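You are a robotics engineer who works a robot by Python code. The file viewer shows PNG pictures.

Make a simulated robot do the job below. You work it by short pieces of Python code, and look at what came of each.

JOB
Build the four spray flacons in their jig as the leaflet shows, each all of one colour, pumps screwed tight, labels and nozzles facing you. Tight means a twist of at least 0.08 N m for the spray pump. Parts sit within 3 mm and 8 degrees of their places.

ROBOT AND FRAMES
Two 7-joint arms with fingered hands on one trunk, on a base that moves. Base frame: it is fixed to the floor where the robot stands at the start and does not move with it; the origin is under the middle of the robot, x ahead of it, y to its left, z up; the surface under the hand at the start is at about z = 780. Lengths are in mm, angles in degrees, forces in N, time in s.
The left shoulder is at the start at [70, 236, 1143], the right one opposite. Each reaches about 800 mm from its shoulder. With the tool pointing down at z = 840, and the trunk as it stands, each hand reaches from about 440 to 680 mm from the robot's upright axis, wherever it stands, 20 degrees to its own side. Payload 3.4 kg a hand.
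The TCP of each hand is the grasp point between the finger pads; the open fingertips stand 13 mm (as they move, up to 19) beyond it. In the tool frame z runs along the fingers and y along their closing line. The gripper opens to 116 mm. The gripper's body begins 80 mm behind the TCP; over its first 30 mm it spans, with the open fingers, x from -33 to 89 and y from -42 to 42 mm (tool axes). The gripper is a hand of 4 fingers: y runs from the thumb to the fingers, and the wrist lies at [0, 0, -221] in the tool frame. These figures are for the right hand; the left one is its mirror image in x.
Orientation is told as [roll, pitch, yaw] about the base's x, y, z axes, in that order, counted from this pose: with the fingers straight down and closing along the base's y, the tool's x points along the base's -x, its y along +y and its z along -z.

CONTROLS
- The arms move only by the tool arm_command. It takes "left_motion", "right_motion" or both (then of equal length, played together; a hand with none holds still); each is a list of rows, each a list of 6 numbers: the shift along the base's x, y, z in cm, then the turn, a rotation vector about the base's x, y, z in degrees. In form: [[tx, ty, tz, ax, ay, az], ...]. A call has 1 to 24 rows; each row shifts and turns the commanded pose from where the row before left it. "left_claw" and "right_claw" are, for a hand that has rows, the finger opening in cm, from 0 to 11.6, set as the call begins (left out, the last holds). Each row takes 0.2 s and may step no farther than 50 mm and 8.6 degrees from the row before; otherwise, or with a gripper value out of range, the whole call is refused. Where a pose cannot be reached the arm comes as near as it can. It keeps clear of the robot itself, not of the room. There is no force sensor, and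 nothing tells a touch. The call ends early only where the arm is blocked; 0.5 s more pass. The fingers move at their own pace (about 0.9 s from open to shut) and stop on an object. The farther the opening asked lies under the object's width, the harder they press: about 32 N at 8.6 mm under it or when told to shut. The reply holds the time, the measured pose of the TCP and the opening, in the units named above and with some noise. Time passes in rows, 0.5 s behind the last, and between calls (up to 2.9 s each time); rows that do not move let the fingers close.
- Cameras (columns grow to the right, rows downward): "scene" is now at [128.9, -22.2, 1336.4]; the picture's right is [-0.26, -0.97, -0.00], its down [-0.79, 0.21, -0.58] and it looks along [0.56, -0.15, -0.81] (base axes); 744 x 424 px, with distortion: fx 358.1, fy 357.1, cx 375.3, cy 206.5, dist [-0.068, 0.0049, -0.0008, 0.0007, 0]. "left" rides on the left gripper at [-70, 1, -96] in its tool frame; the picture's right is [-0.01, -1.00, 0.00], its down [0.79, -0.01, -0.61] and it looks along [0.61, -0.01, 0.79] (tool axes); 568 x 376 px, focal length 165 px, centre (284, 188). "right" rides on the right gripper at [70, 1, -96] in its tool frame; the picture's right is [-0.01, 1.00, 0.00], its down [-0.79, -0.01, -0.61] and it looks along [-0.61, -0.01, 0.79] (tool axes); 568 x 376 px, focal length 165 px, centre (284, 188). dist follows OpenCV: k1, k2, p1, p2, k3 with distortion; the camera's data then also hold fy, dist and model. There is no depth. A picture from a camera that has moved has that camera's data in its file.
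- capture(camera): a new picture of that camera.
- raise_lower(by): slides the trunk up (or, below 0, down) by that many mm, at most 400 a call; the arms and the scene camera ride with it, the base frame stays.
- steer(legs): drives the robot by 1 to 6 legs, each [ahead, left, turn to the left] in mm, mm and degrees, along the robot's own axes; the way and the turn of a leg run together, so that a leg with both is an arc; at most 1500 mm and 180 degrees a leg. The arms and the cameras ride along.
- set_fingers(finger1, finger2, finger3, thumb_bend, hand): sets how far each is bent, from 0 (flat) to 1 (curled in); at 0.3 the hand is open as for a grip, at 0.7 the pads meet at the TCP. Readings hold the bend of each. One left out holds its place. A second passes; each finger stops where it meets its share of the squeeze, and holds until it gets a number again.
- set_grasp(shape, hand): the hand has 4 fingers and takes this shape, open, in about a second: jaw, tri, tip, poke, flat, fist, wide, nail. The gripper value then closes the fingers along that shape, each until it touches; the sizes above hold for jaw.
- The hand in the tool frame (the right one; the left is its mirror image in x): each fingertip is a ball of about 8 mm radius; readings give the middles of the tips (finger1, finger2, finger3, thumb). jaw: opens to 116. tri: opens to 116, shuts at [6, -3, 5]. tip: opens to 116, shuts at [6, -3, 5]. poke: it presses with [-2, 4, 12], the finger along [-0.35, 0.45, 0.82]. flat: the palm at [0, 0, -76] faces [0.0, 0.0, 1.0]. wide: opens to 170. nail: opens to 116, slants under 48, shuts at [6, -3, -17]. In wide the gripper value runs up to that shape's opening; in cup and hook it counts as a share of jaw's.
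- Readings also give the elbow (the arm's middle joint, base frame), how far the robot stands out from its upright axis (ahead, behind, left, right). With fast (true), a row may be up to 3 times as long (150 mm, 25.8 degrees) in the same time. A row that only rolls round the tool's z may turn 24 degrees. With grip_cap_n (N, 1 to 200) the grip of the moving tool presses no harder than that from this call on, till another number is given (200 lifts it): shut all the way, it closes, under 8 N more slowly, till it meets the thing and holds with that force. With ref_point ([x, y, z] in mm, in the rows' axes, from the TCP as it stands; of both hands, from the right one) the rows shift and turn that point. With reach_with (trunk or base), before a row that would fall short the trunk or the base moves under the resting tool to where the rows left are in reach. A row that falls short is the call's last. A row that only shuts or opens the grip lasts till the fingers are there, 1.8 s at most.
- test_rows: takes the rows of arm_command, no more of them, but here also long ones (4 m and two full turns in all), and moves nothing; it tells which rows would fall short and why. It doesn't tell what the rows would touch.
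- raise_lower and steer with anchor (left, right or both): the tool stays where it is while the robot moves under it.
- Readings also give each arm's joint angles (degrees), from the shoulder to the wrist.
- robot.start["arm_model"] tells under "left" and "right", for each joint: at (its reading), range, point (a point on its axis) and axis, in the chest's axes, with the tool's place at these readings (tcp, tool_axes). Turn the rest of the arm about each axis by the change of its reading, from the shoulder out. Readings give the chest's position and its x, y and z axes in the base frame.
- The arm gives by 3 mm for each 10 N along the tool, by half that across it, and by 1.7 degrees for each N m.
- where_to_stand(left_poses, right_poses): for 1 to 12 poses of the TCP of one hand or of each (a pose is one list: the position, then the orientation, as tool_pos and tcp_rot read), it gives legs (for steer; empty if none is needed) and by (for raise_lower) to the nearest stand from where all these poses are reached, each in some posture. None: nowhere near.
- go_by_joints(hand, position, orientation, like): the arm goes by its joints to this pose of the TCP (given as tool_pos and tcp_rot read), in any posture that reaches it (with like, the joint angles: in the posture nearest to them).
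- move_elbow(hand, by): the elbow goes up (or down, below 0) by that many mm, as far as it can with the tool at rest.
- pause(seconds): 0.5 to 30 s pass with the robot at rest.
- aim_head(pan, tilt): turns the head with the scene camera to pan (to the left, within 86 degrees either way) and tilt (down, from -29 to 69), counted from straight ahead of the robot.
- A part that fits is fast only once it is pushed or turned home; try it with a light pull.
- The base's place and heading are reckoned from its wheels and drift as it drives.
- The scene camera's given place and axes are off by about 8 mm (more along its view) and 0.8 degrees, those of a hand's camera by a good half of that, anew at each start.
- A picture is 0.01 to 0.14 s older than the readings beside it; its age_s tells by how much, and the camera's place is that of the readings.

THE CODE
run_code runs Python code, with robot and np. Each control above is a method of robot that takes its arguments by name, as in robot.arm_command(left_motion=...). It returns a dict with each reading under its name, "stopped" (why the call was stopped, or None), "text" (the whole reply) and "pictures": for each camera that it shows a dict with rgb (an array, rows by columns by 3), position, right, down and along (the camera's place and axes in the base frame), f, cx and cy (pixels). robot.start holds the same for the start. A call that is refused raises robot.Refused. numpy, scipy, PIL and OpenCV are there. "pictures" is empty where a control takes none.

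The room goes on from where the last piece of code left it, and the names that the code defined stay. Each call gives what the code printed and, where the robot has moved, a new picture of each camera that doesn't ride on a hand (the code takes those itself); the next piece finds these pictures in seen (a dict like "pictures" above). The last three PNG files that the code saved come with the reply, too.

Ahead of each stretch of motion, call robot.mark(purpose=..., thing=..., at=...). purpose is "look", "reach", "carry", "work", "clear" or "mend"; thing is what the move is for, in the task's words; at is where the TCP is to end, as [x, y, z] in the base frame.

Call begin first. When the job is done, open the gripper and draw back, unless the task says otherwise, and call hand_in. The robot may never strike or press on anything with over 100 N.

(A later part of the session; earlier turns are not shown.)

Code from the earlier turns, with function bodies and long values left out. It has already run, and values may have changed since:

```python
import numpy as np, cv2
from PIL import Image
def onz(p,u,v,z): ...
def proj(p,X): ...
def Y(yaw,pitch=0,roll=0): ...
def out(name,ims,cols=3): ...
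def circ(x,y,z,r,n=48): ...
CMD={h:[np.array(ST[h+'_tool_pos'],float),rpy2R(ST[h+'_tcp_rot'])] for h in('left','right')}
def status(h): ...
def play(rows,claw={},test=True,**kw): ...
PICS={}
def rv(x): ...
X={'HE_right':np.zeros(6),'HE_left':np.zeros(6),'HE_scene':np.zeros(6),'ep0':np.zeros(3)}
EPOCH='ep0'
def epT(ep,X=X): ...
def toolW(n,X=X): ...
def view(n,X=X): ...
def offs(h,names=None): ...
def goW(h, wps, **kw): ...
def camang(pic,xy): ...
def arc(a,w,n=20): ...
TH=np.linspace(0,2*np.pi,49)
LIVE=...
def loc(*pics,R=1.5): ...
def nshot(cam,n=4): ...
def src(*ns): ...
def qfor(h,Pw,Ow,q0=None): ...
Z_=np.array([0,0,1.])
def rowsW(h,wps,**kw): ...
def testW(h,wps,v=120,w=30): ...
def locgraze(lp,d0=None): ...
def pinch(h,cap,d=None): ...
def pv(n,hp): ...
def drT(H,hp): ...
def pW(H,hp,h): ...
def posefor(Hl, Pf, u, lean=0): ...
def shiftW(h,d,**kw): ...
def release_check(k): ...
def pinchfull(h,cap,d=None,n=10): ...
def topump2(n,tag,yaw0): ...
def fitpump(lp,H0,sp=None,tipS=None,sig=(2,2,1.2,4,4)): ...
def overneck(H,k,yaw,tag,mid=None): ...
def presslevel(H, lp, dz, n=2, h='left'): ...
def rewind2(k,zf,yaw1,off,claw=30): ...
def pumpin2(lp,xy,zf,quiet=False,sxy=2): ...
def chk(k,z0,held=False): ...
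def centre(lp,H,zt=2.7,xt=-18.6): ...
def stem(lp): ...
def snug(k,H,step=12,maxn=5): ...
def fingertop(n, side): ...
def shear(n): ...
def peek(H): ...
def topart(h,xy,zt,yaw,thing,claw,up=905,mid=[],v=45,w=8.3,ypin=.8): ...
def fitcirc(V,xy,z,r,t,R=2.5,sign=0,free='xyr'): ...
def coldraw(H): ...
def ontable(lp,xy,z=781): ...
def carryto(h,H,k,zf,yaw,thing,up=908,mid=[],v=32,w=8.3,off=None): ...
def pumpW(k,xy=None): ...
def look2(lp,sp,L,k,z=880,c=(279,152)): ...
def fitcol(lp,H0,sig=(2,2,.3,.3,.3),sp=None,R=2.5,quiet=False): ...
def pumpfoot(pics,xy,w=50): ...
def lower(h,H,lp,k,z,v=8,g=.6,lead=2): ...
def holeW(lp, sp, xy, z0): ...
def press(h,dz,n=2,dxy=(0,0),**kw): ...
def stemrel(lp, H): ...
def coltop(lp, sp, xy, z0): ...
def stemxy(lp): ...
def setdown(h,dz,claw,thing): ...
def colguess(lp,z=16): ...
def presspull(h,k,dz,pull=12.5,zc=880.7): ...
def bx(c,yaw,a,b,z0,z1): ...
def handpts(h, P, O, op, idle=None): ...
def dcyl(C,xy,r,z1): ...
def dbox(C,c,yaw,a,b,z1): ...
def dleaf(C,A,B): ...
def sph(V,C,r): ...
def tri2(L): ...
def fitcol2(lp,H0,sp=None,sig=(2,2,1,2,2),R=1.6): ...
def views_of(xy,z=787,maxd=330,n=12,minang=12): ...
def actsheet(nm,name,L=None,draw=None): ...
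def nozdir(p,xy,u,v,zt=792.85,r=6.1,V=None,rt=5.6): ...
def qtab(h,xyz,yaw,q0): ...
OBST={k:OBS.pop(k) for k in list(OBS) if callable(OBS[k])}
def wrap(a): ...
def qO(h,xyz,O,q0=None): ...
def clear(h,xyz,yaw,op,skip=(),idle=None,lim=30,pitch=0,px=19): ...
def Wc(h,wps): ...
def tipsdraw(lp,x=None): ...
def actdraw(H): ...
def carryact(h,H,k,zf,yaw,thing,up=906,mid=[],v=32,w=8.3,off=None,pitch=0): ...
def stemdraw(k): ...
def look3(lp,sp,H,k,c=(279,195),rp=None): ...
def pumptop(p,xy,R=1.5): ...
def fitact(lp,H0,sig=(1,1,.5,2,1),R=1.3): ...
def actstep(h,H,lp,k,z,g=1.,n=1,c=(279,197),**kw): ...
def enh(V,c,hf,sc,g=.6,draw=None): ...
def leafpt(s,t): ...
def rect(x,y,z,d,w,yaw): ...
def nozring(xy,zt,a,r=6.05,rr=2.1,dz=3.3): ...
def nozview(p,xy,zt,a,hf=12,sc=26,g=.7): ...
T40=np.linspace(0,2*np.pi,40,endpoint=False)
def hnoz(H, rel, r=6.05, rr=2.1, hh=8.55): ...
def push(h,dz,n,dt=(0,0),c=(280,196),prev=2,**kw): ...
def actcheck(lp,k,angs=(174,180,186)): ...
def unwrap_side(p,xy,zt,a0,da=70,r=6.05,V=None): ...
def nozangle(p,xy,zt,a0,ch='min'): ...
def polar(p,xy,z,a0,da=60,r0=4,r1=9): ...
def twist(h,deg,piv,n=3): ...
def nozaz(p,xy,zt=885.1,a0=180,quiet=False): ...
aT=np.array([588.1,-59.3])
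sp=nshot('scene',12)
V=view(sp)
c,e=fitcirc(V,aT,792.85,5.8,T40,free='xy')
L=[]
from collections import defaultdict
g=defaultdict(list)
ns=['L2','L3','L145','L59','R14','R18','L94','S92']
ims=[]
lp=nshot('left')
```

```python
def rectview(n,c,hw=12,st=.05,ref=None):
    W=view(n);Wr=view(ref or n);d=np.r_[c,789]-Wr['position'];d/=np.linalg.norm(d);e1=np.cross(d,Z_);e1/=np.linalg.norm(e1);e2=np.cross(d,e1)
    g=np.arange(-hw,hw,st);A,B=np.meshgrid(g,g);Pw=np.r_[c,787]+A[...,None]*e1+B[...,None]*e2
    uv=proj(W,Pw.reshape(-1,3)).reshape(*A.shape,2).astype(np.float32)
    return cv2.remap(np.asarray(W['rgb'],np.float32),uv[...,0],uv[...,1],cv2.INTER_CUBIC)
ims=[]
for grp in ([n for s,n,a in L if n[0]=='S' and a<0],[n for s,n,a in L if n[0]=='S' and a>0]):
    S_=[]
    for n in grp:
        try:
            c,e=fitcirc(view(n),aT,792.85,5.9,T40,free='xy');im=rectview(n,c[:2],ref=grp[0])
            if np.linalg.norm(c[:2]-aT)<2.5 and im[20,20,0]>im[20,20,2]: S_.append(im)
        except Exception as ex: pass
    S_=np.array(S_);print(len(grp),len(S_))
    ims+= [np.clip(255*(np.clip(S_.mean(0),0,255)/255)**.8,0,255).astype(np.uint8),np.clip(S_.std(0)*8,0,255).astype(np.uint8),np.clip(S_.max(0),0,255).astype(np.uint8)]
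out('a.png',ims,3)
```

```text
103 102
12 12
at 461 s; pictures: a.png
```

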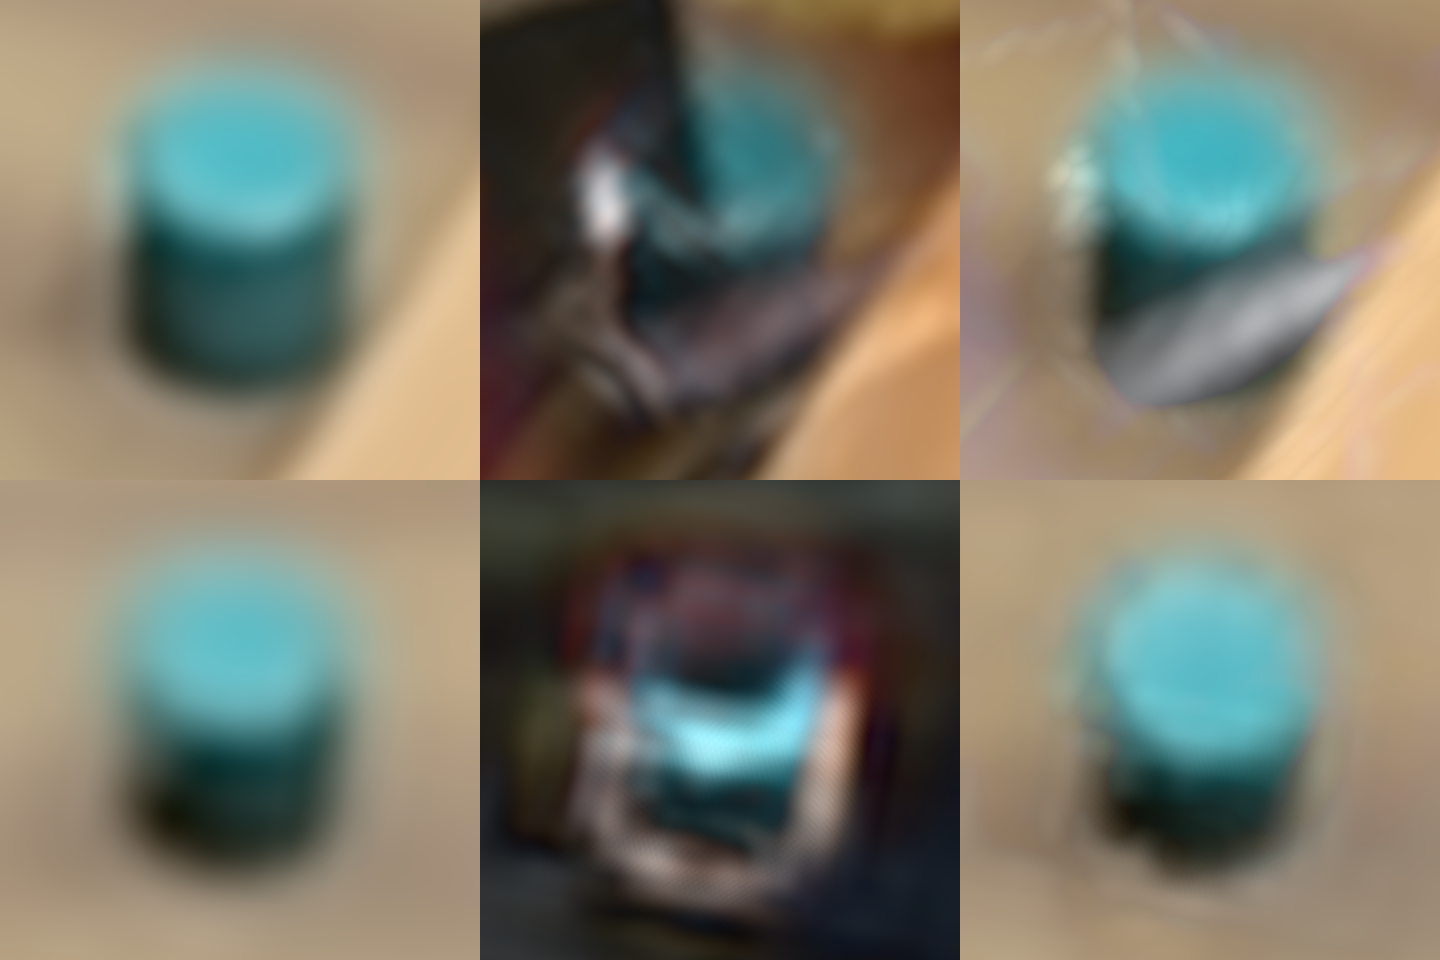

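```python
aT=np.array([587.7,-59.3])
for px in (19,-19):
    print('near' if px==19 else 'far')
    for yaw in range(-180,180,10):
        best=None
        for pit in (-10,-5,0,5,10):
            for rol in (-4,0,4):
                O=Y(yaw,pit,rol);P=np.r_[aT,790.2]-O@[0,0,4.3]
                c=clear('left',P,O,19,skip=('actTeal',),px=px);m=min(c.values()) if c else 30
                sc=m-.15*abs(pit)-.4*abs(rol)
                if best is None or sc>best[0]: best=(sc,m,pit,rol,c)
        if best[1]>-1: print(yaw,'rel',int(wrap(110-yaw)),best[1:])
```

```text
near
-180 rel -70 (5, 0, 0, {'leaf1': 5, 'rack': 15, 'iris': 8})
-170 rel -80 (1, 0, 0, {'leaf1': 3, 'rack': 22, 'iris': 1})
-160 rel -90 (0, -5, -4, {'leaf1': 0, 'rack': 29, 'iris': 0})
120 rel -10 (1, -5, 0, {'leaf1': 5, 'rack': 1, 'iris': 3})
160 rel -50 (2, 0, 0, {'leaf1': 2, 'rack': 2, 'iris': 4})
170 rel -60 (4, 5, 0, {'leaf1': 4, 'rack': 4, 'iris': 7})
far
-60 rel 170 (2, 0, -4, {'leaf1': 5, 'leaf2': 11, 'rack': 2, 'iris': 24})
-50 rel 160 (6, -10, -4, {'leaf1': 8, 'rack': 6, 'iris': 12})
-40 rel 150 (2, -10, -4, {'leaf1': 6, 'rack': 2, 'iris': 11})
-20 rel 130 (2, 0, 0, {'leaf1': 2, 'rack': 2, 'iris': 19})
-10 rel 120 (4, -5, 0, {'leaf1': 4, 'rack': 4, 'iris': 7})
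0 rel 110 (4, -5, 4, {'leaf1': 6, 'rack': 9, 'iris': 4})
at 461 s; pictures: none, as the robot has not moved
```

```python
res=[]
for yaw in range(-64,-40,2):
    for pit in (-10,-8,-6,-4,-2):
        for rol in (-4,-3,-2,-1,0):
            O=Y(yaw,pit,rol);P=np.r_[aT,790.2]-O@[0,0,4.3]
            c=clear('left',P,O,19,skip=('actTeal',),px=-19);res.append((min(c.values())-.12*abs(pit)-.4*abs(rol),yaw,pit,rol,c))
res.sort(key=lambda r:-r[0])
for r in res[:14]: print(r)
import inspect
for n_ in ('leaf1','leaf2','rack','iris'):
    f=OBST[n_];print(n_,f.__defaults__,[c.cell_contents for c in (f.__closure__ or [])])
```

```text
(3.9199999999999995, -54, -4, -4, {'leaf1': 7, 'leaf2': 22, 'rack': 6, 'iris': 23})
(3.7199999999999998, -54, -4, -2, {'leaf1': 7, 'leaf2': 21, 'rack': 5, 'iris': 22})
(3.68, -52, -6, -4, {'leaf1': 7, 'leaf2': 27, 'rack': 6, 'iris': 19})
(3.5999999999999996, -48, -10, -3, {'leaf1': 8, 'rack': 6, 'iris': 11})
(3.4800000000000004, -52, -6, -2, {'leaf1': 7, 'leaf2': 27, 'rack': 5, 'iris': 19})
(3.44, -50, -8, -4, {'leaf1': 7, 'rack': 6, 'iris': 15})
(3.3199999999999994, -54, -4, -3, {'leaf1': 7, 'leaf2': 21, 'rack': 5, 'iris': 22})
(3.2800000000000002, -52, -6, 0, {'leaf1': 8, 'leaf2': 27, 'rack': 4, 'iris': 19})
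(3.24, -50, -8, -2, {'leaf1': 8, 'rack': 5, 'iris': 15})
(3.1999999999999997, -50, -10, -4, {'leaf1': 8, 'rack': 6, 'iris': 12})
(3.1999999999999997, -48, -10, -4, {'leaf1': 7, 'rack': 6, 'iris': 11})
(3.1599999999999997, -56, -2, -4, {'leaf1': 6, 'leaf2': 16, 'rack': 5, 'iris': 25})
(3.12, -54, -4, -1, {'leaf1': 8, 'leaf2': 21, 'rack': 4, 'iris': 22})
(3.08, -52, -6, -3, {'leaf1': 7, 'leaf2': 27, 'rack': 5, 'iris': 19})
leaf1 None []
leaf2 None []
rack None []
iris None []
at 461 s; pictures: none, as the robot has not moved
```

```python
OT=Y(-54,-4,-2);PT=np.r_[aT,790.2]-OT@[19,0,4.3];print(PT)
P0=toolW('L208')[0]
wps=[([P0[0],P0[1],925],None),([PT[0]-8,PT[1]-8,915],OT),([PT[0],PT[1],840],None)]
testW('left',wps,v=45,w=8.3)
t,R=epT(EPOCH);P,O=CMD['left'][0].copy(),CMD['left'][1].copy()
for r in rowsW('left',wps,v=45,w=8.3):
    P=P+np.array(r[:3])*10;O=rv(r[3:])@O;Pw=R@P+t;Ow=R@O
    print(Pw.round(),clear('left',Pw,Ow,20,px=0,lim=25))
for z in (830,820,810,800,PT[2]): print(z,clear('left',[PT[0],PT[1],z],OT,19,px=0,skip=('actTeal',)))
print(qfor('left',PT,OT,[85,40,-90,90,-90,90,-100]))
```

```text
[598.79 -74.3  795.81]
14
every row is in reach
left fingertips at the last pose, as now bent (base frame): [[624.0, -78.0, 836.0], [602.0, -48.0, 833.0], [572.0, -69.0, 835.0], [593.0, -99.0, 838.0]]
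[ 367. -426.  910.] {'b2': 15, 'b3': 4}
[ 384. -400.  924.] {'b2': 22}
[ 406. -367.  923.] {'b2': 21}
[ 428. -333.  922.] {}
[ 450. -299.  921.] {}
[ 472. -266.  920.] {}
[ 493. -232.  919.] {}
[ 515. -198.  918.] {}
[ 537. -165.  917.] {}
[ 559. -131.  916.] {}
[581. -97. 915.] {}
[594. -79. 888.] {}
[597. -76. 856.] {'rack': 17}
[599. -74. 840.] {'rack': 13}
830 {'leaf1': 24, 'rack': 9, 'iris': 26}
820 {'leaf1': 19, 'leaf2': 29, 'rack': 5, 'iris': 26}
810 {'leaf1': 14, 'leaf2': 26, 'rack': 5, 'iris': 26}
800 {'leaf1': 10, 'leaf2': 23, 'rack': 5, 'iris': 23}
795.8122853542712 {'leaf1': 7, 'leaf2': 21, 'rack': 5, 'iris': 22}
(array([ 81.77,  52.33, -89.18,  82.86, -91.7 ,  80.21, -98.78]), np.float64(0.0013699125601868518))
at 461 s; pictures: scene
```

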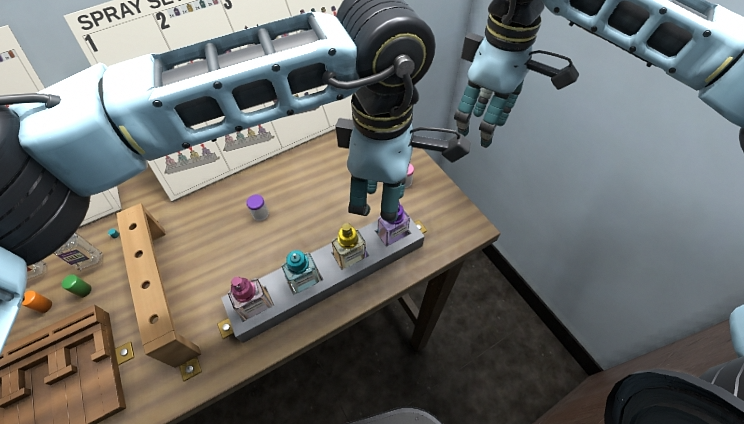

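```python
robot.mark(purpose='reach',thing='teal spray nozzle',at=[float(a) for a in PT])
goW('left',[([P0[0],P0[1],928],None),([PT[0]-4,PT[1]-4,915],OT),([PT[0],PT[1],842],None)],v=42,rnd=16)
lp=nshot('left');sp=nshot('scene');loc(lp,sp);print(offs('left',[lp]))
V=view(lp);c,e=fitcirc(V,aT,792.85,5.8,T40,free='xyr');print(c,e)
Image.fromarray(np.clip(V['rgb'],0,255).astype(np.uint8)).resize((1704,1128),Image.BICUBIC).save('b.png')
out('a.png',[enh(V,np.r_[aT,790],24,20,.8,draw=[circ(*c[:2],792.85,5.8)])])
```

```text
left pos [597.4 -74.2 841.7] rot [ -2.3  -4.7 -53.9] w 22.6 | meas-cmd [-1.09 -0.59  0.1 ] [-0.44, 0.08, 0.46] 
   q [ 82.5  54.2 -82.1  85.2 -91.6  87.1 -98.4] elbow [ 357.8  145.  1059.4] chest [   5.8 -216.9 1078.2] t 465.0
L210 d None  []
S125 d [ 0.13 -0.05  0.22 -0.03 -0.01  0.01] med 0.10 ['jigtop', 'capTeal', 'capPink', 'capPurN']
[[-0.84 -0.33 -0.08 -0.38  0.09  0.44]]
[588.72 -60.85 792.85   5.95] 0.11
at 465 s; pictures: scene, b.png, a.png
```

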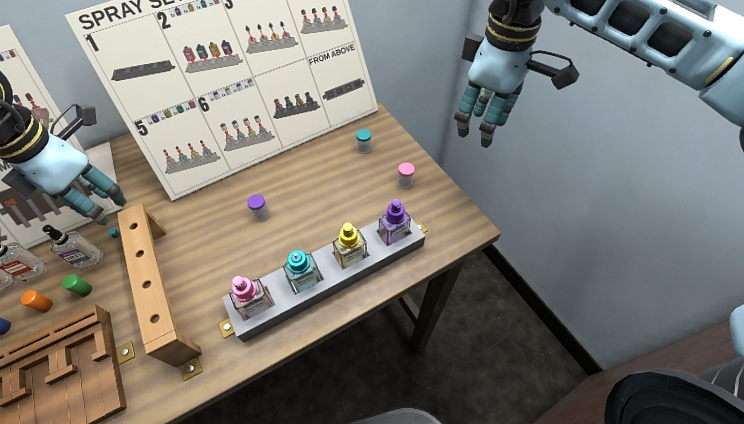

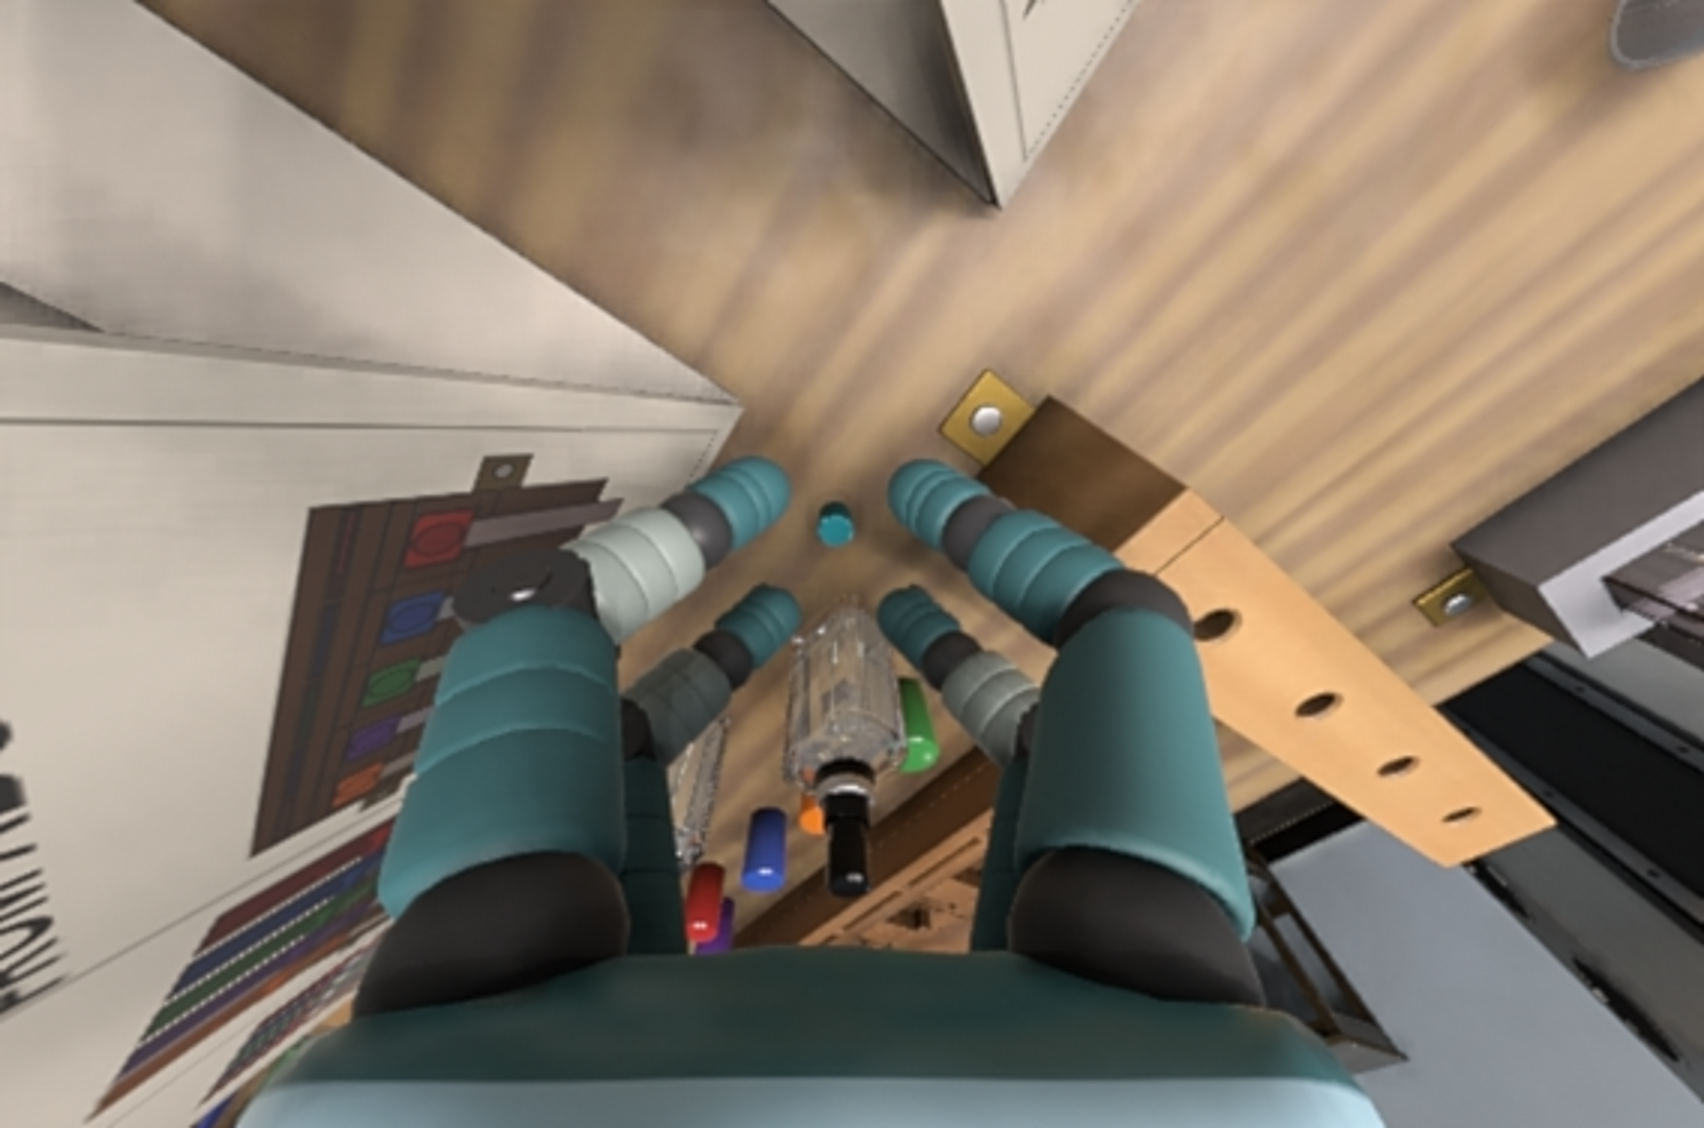

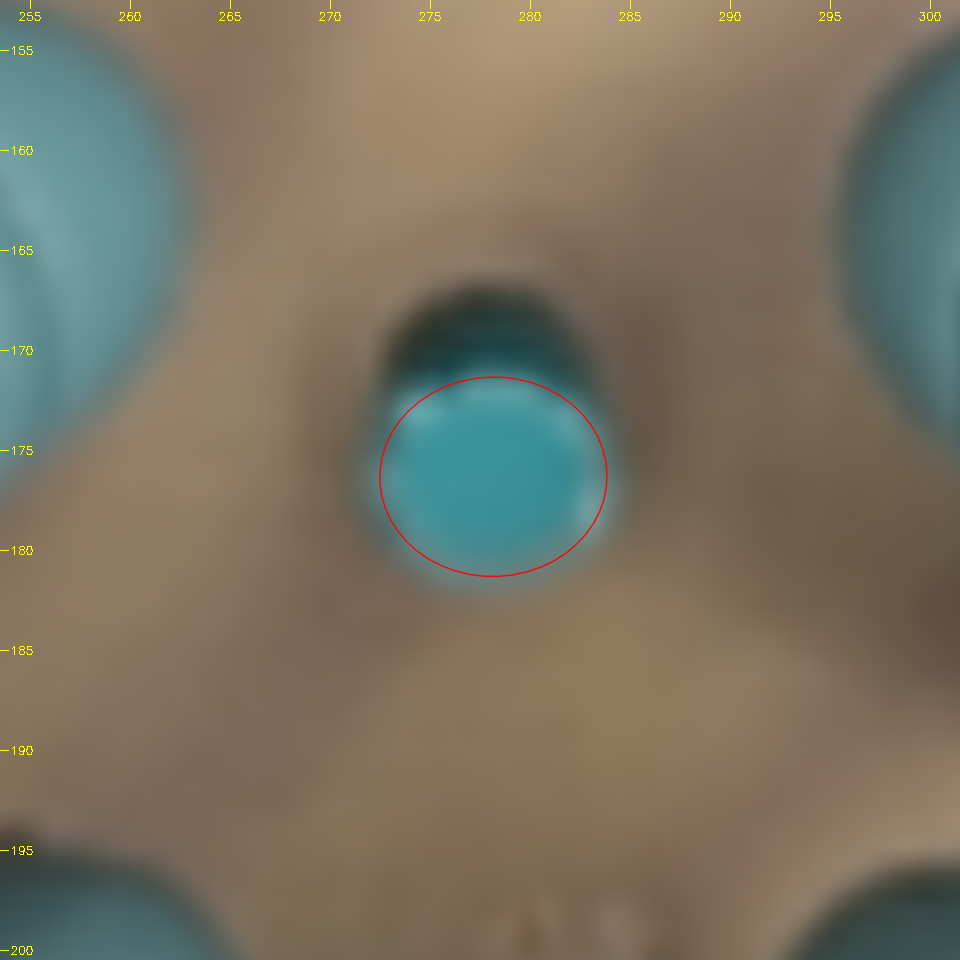

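```python
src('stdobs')
print([k_ for k_ in X if not k_.startswith('d_')])
Vs=view(sp);P,O=toolW(lp)
Lr=[(P+O@t+8*(np.outer(np.cos(TH),Vs['right'])+np.outer(np.sin(TH),Vs['down'])),(255,0,0)) for t in PICS[lp]['tips']]
out('a.png',[enh(Vs,np.r_[aT,825],40,14,.8,draw=Lr),enh(V,(335,150),40,14,.8)])
```

```text
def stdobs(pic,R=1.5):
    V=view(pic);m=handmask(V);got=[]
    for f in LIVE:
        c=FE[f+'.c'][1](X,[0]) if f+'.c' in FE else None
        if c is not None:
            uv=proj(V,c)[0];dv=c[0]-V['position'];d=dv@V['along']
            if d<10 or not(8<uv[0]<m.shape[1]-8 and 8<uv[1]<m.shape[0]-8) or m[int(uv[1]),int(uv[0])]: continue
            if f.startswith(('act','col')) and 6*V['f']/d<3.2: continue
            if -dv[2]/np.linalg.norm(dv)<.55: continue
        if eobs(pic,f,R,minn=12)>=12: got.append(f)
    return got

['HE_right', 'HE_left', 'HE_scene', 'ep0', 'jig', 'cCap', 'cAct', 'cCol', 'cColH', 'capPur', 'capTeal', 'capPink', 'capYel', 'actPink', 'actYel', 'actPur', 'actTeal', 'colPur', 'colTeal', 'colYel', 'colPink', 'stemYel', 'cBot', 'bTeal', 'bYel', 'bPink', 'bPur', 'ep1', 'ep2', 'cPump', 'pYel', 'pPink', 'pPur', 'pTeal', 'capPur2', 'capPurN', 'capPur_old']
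at 465 s; pictures: none, as the robot has not moved
```

```python
out('c.png',[enh(Vs,np.r_[aT,825],40,12,.8,draw=Lr),enh(V,(335,150),40,12,.8)])
print(X['actTeal'],X['cAct'],X['cCap'],X['capYel'],X['capTeal'],X['capPink'],X['capPurN'])
```

```text
[588.08 -59.29] [792.85   5.79] [816.55  13.16] [495.44 275.11] [ 551.54 -501.07] [ 444.18 -522.4 ] [ 506.44 -282.38]
at 465 s; pictures: c.png
```

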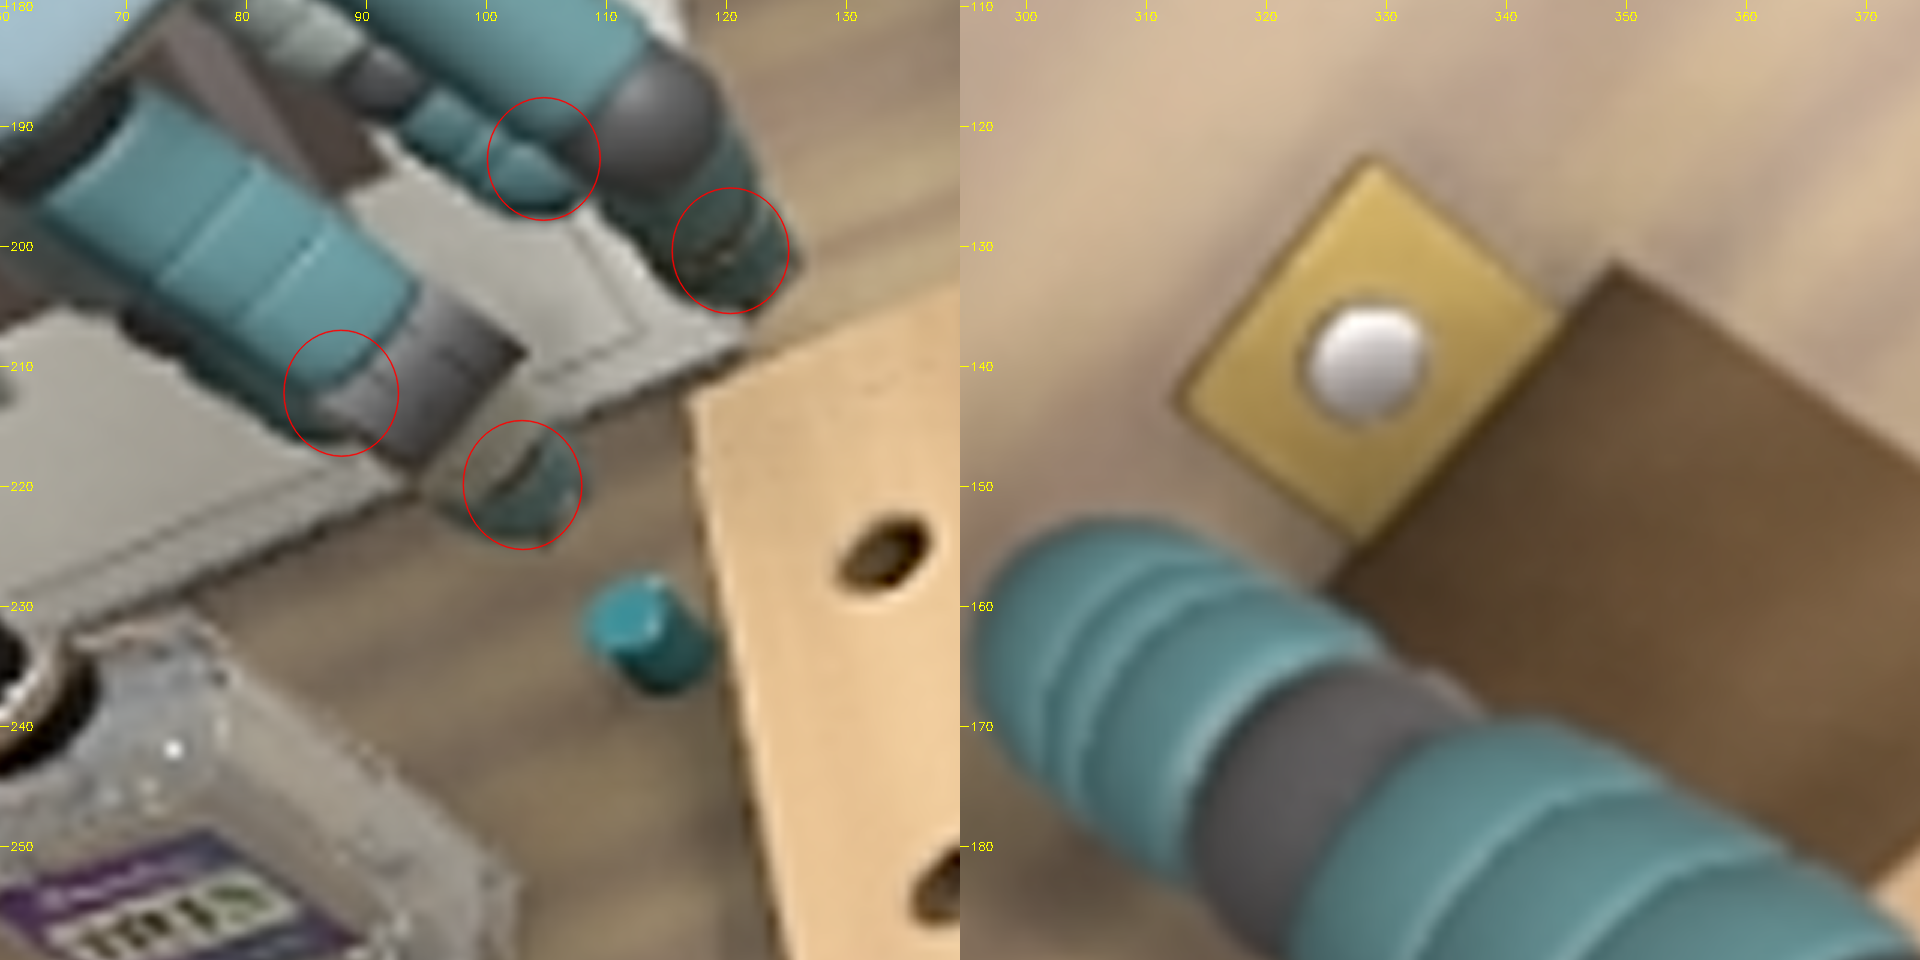

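```python
LIVE.append('actTeal');loc(lp);LIVE.remove('actTeal')
print(offs('left',[lp]),toolW(lp)[0])
c,e=fitcirc(view(lp),aT,792.85,5.8,T40,free='xyr');print(c,e)
P,O=toolW(lp);tgt=np.r_[c[:2],790.2]-O@[19,0,4.3];d=tgt-P;print(tgt,d)
d[2]=812-P[2]
shiftW('left',d,claw=18.5,v=14)
lp=nshot('left');sp=nshot('scene');loc(sp);X['d_'+lp]=X['d_L210'].copy();print(offs('left',[lp]))
V=view(lp);c,e=fitcirc(V,aT,792.85,5.8,T40,free='xyr');print(c,e,ontable(lp,c,790.2))
out('a.png',[enh(V,(284,180),110,4,.8,draw=[circ(*c[:2],792.85,5.8)]),enh(view(sp),np.r_[aT,825],44,10,.8)])
```

```text
L210 d [-0.4   1.16  0.36  0.02  0.01 -0.07] med 0.19 ['jigtop', 'actTeal']
[[-1.24  0.84  0.28 -0.36  0.1   0.36]] [597.95 -73.06 841.88]
[588.22 -59.49 792.85   5.97] 0.11
[599.23 -74.48 796.01] [  1.28  -1.42 -45.86]
left pos [600.1 -75.3 812.4] rot [ -2.4  -4.6 -54.1] w 18.3 | meas-cmd [ 0.32 -0.28  0.68] [-0.42, 0.22, 0.25] 
   q [ 79.5  53.3 -83.1  83.9 -93.2  83.5 -99. ] elbow [ 362.7  141.9 1048.2] chest [   5.8 -216.9 1078.2] t 466.3
S126 d [ 0.09 -0.09  0.2  -0.04 -0.01  0.01] med 0.10 ['jigtop', 'capTeal', 'capPink', 'capPurN']
[[-1.03  1.24  0.38 -0.38  0.17  0.25]]
[587.68 -57.69 792.85   5.82] 0.23 [21.85  0.83 20.2  -4.59 -2.33]
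at 466 s; pictures: scene, a.png
```

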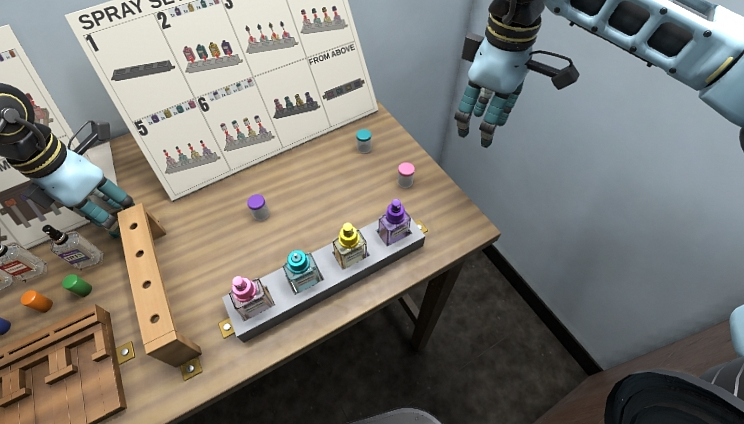

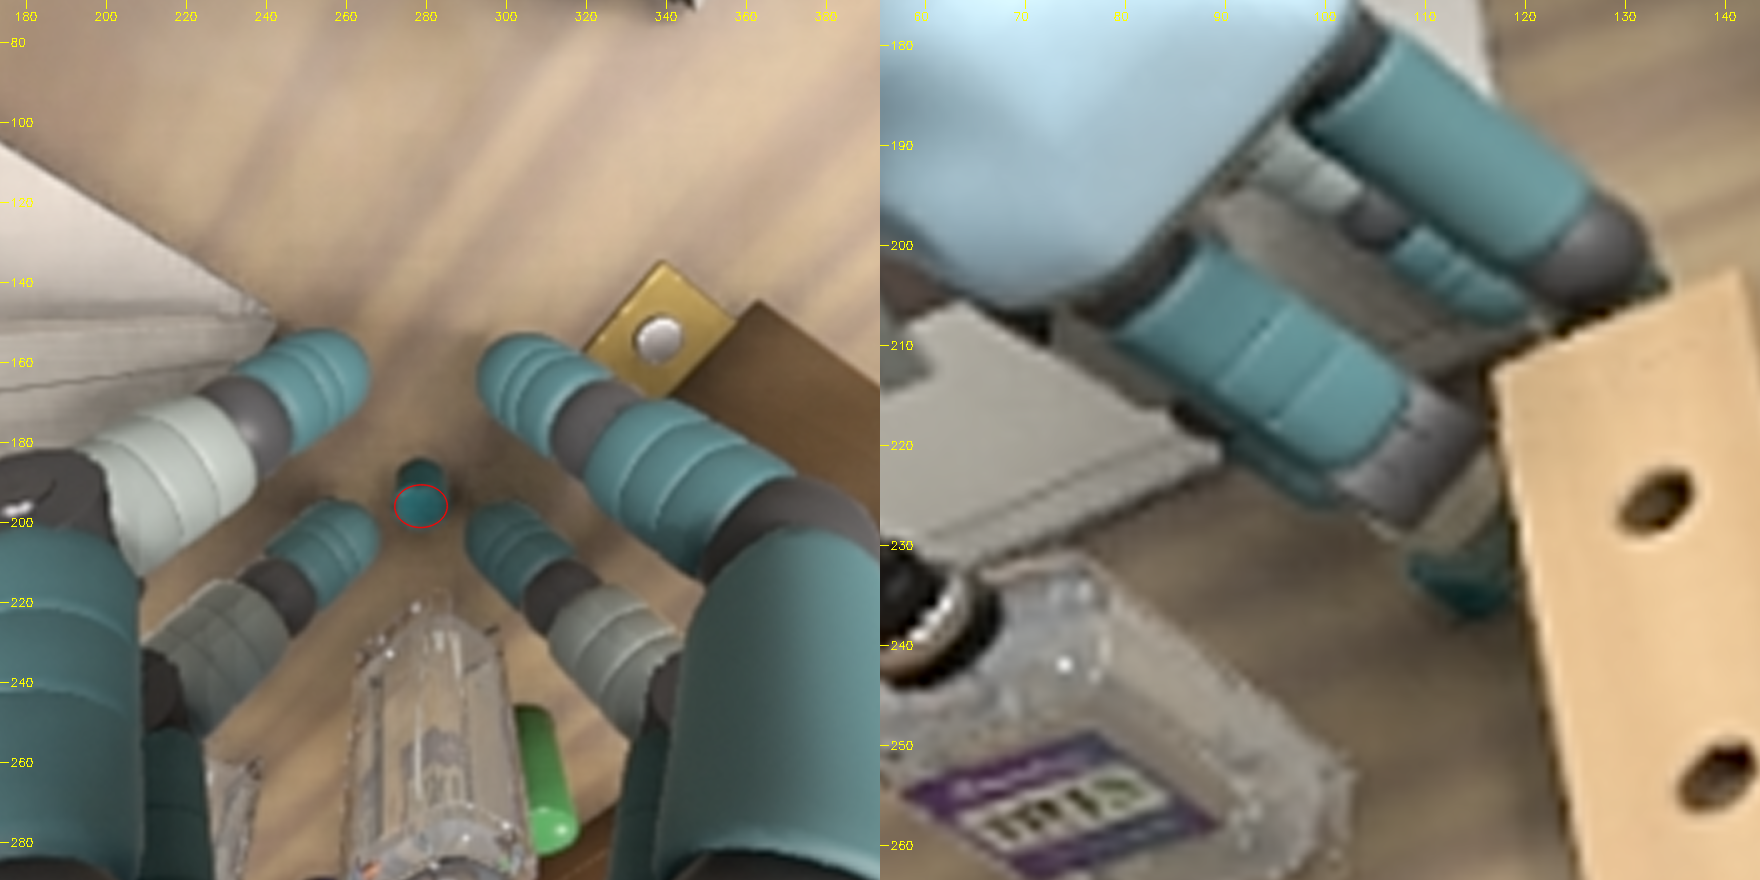

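```python
a=camang(lp,aT)
cb,e=fitcirc(V,c[:2],781,5.95,arc(a,70,24),free='xy');print(cb,e)
V0=view('L210');cb0,e=fitcirc(V0,aT,781,5.95,arc(camang('L210',aT),70,24),free='xy');print(cb0,e)
out('a.png',[enh(V,np.r_[c[:2],790],18,26,.6,draw=[circ(*c[:2],792.85,5.8),circ(*c[:2],781,5.95)]+tipsdraw(lp,19)),enh(V0,np.r_[aT,790],18,26,.6,draw=[circ(588.22,-59.49,792.85,5.8),circ(588.22,-59.49,781,5.95)])])
print(PICS[lp]['tips'],toolW(lp)[0],toolW('L210')[0],PICS[lp]['cmd'][0]-PICS['L210']['cmd'][0])
```

```text
[587.21 -57.12 781.     5.95] 0.09
[587.95 -58.74 781.     5.95] 0.09
[[-18.9  17.4   4.1]
 [ 19.4  16.5   5.2]
 [ 19.6 -15.9   4.4]
 [-18.2 -17.    3.8]] [599.44 -74.07 812.1 ] [597.95 -73.06 841.88] [  1.28  -1.41 -29.88]
at 466 s; pictures: a.png
```

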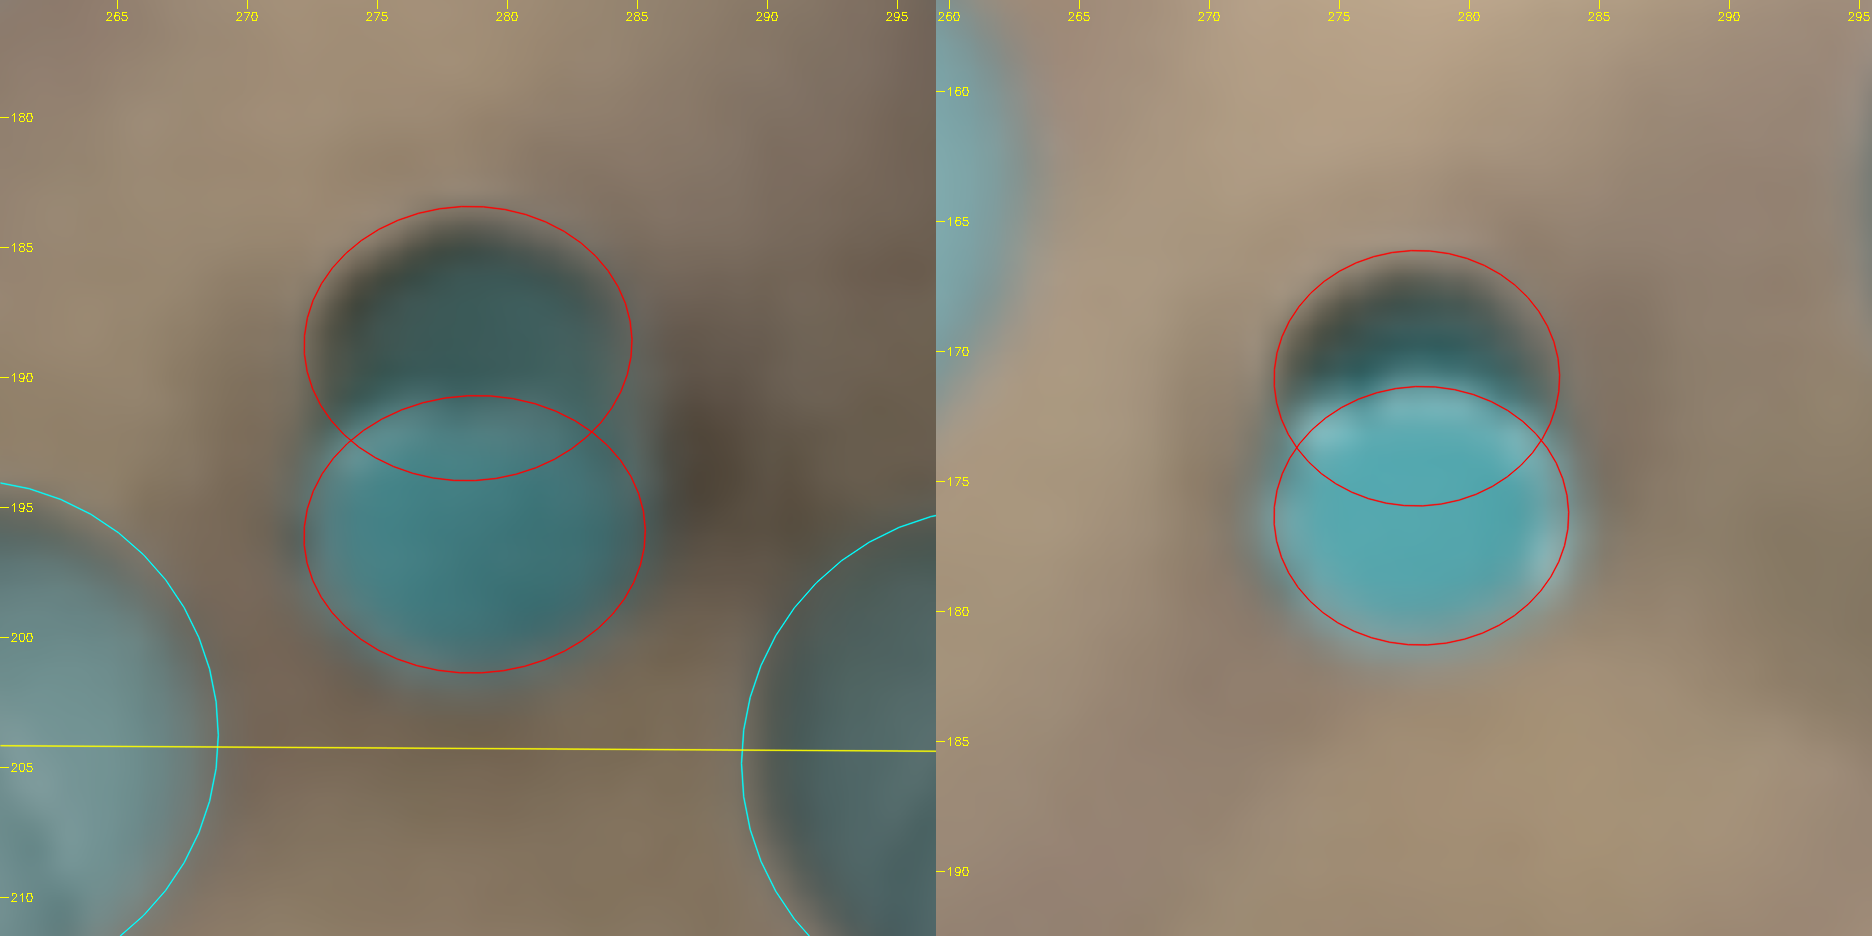

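```python
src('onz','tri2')
ims=[]
for V_ in (V0,V):
    for Pw in (onz(V0,349,131.3,781),onz(V0,332.8,69,781),onz(V0,247,136,781),onz(V0,328.3,139.8,784)):
        ims.append(enh(V_,Pw,10,23,.8,draw=[np.array([Pw])]));print(Pw,proj(V_,Pw))
out('a.png',ims,4)
```

```text
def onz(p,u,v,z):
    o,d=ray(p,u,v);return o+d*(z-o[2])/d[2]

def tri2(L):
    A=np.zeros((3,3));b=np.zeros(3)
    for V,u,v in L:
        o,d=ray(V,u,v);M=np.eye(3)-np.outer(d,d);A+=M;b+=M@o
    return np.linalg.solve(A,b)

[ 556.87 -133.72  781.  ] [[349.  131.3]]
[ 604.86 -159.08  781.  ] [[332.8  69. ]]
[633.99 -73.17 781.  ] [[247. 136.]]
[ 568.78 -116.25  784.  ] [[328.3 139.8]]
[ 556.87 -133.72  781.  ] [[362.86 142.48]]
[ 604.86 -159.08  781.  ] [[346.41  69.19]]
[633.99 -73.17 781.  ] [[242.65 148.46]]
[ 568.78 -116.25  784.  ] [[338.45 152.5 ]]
at 466 s; pictures: a.png
```

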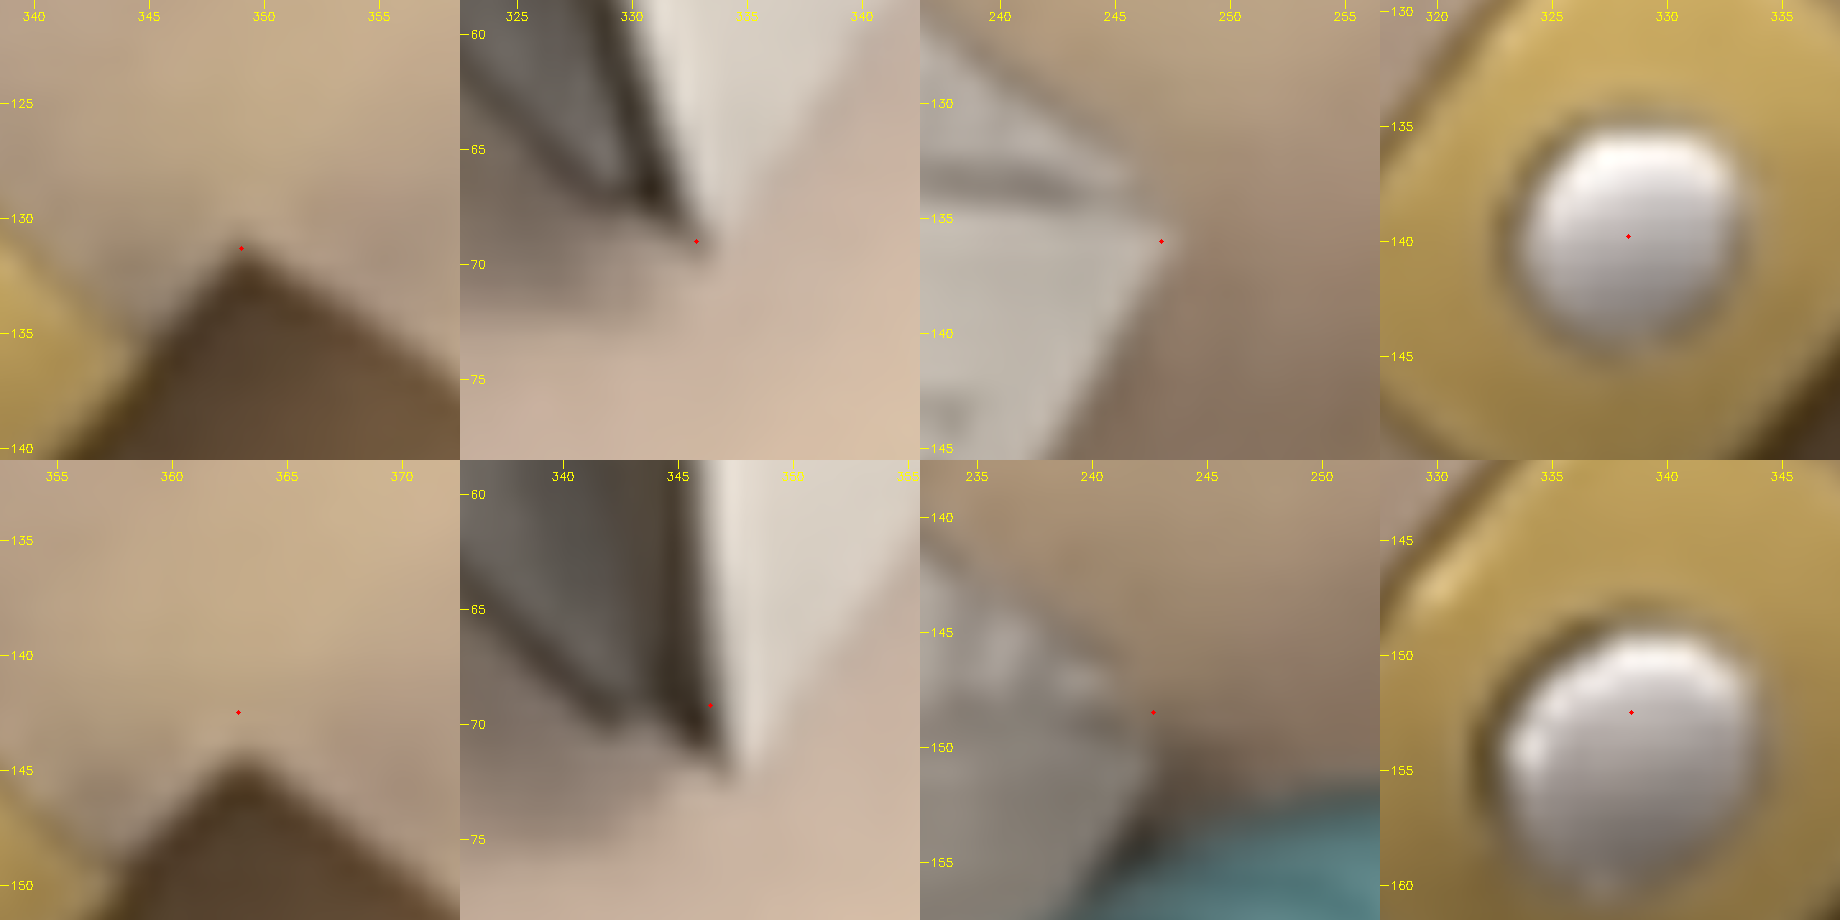

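```python
xy=(c[:2]+cb[:2])/2
P,O=toolW(lp);tgt=np.r_[xy,790.0]-O@[19.1,0.2,4.5];d=tgt-P;print(tgt,d)
play({'left':[[float(x) for x in np.r_[d[:2]*f/10,d[2]*g_/10,0,0,0]] for f,g_ in((.7,.3),(.3,.45),(0,.25))]},{});status('left')
lp=nshot('left');sp=nshot('scene');loc(sp);X['d_'+lp]=X['d_L210'].copy();print(offs('left',[lp]),toolW(lp)[0])
V=view(lp);c,e=fitcirc(V,xy,792.85,5.9,T40,free='xyr');print(c,e,ontable(lp,c,790))
cb,e=fitcirc(V,c[:2],781,5.95,arc(camang(lp,aT),70,24),free='xy');print(cb,e,ontable(lp,cb,790),PICS[lp]['tips'])
out('a.png',[enh(V,np.r_[c[:2],790],24,20,.6,draw=[circ(*c[:2],792.85,5.8),circ(*c[:2],781,5.95)]+tipsdraw(lp,19)),enh(V,(284,180),120,4,.8)])
```

```text
[598.33 -72.59 796.02] [ -1.11   1.49 -16.08]
left pos [599.4 -72.5 796.5] rot [ -2.4  -4.6 -54.1] w 18.7 | meas-cmd [0.74 1.03 0.86] [-0.42, 0.22, 0.25] 
   q [ 78.   53.5 -83.6  83.9 -93.8  81.7 -99.1] elbow [ 359.8  142.  1045.1] chest [   5.8 -216.9 1078.2] t 467.2
S127 d [ 0.14 -0.08  0.14 -0.03 -0.01  0.01] med 0.10 ['jigtop', 'capTeal', 'capPink', 'capPurN']
[[-0.97  1.52  1.81 -0.36  0.22  0.28]] [598.4  -72.3  797.45]
[588.16 -57.78 792.85   5.81] 0.1 [18.3   0.41  6.01 -4.55 -2.35]
[588.02 -57.47 781.     5.95] 0.07 [18.63  0.47  5.98 -4.55 -2.35] [[-18.9  17.4   4.1]
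 [ 19.4  16.5   5.2]
 [ 18.6 -16.5   4.9]
 [-18.2 -17.    3.8]]
at 467 s; pictures: scene, a.png
```

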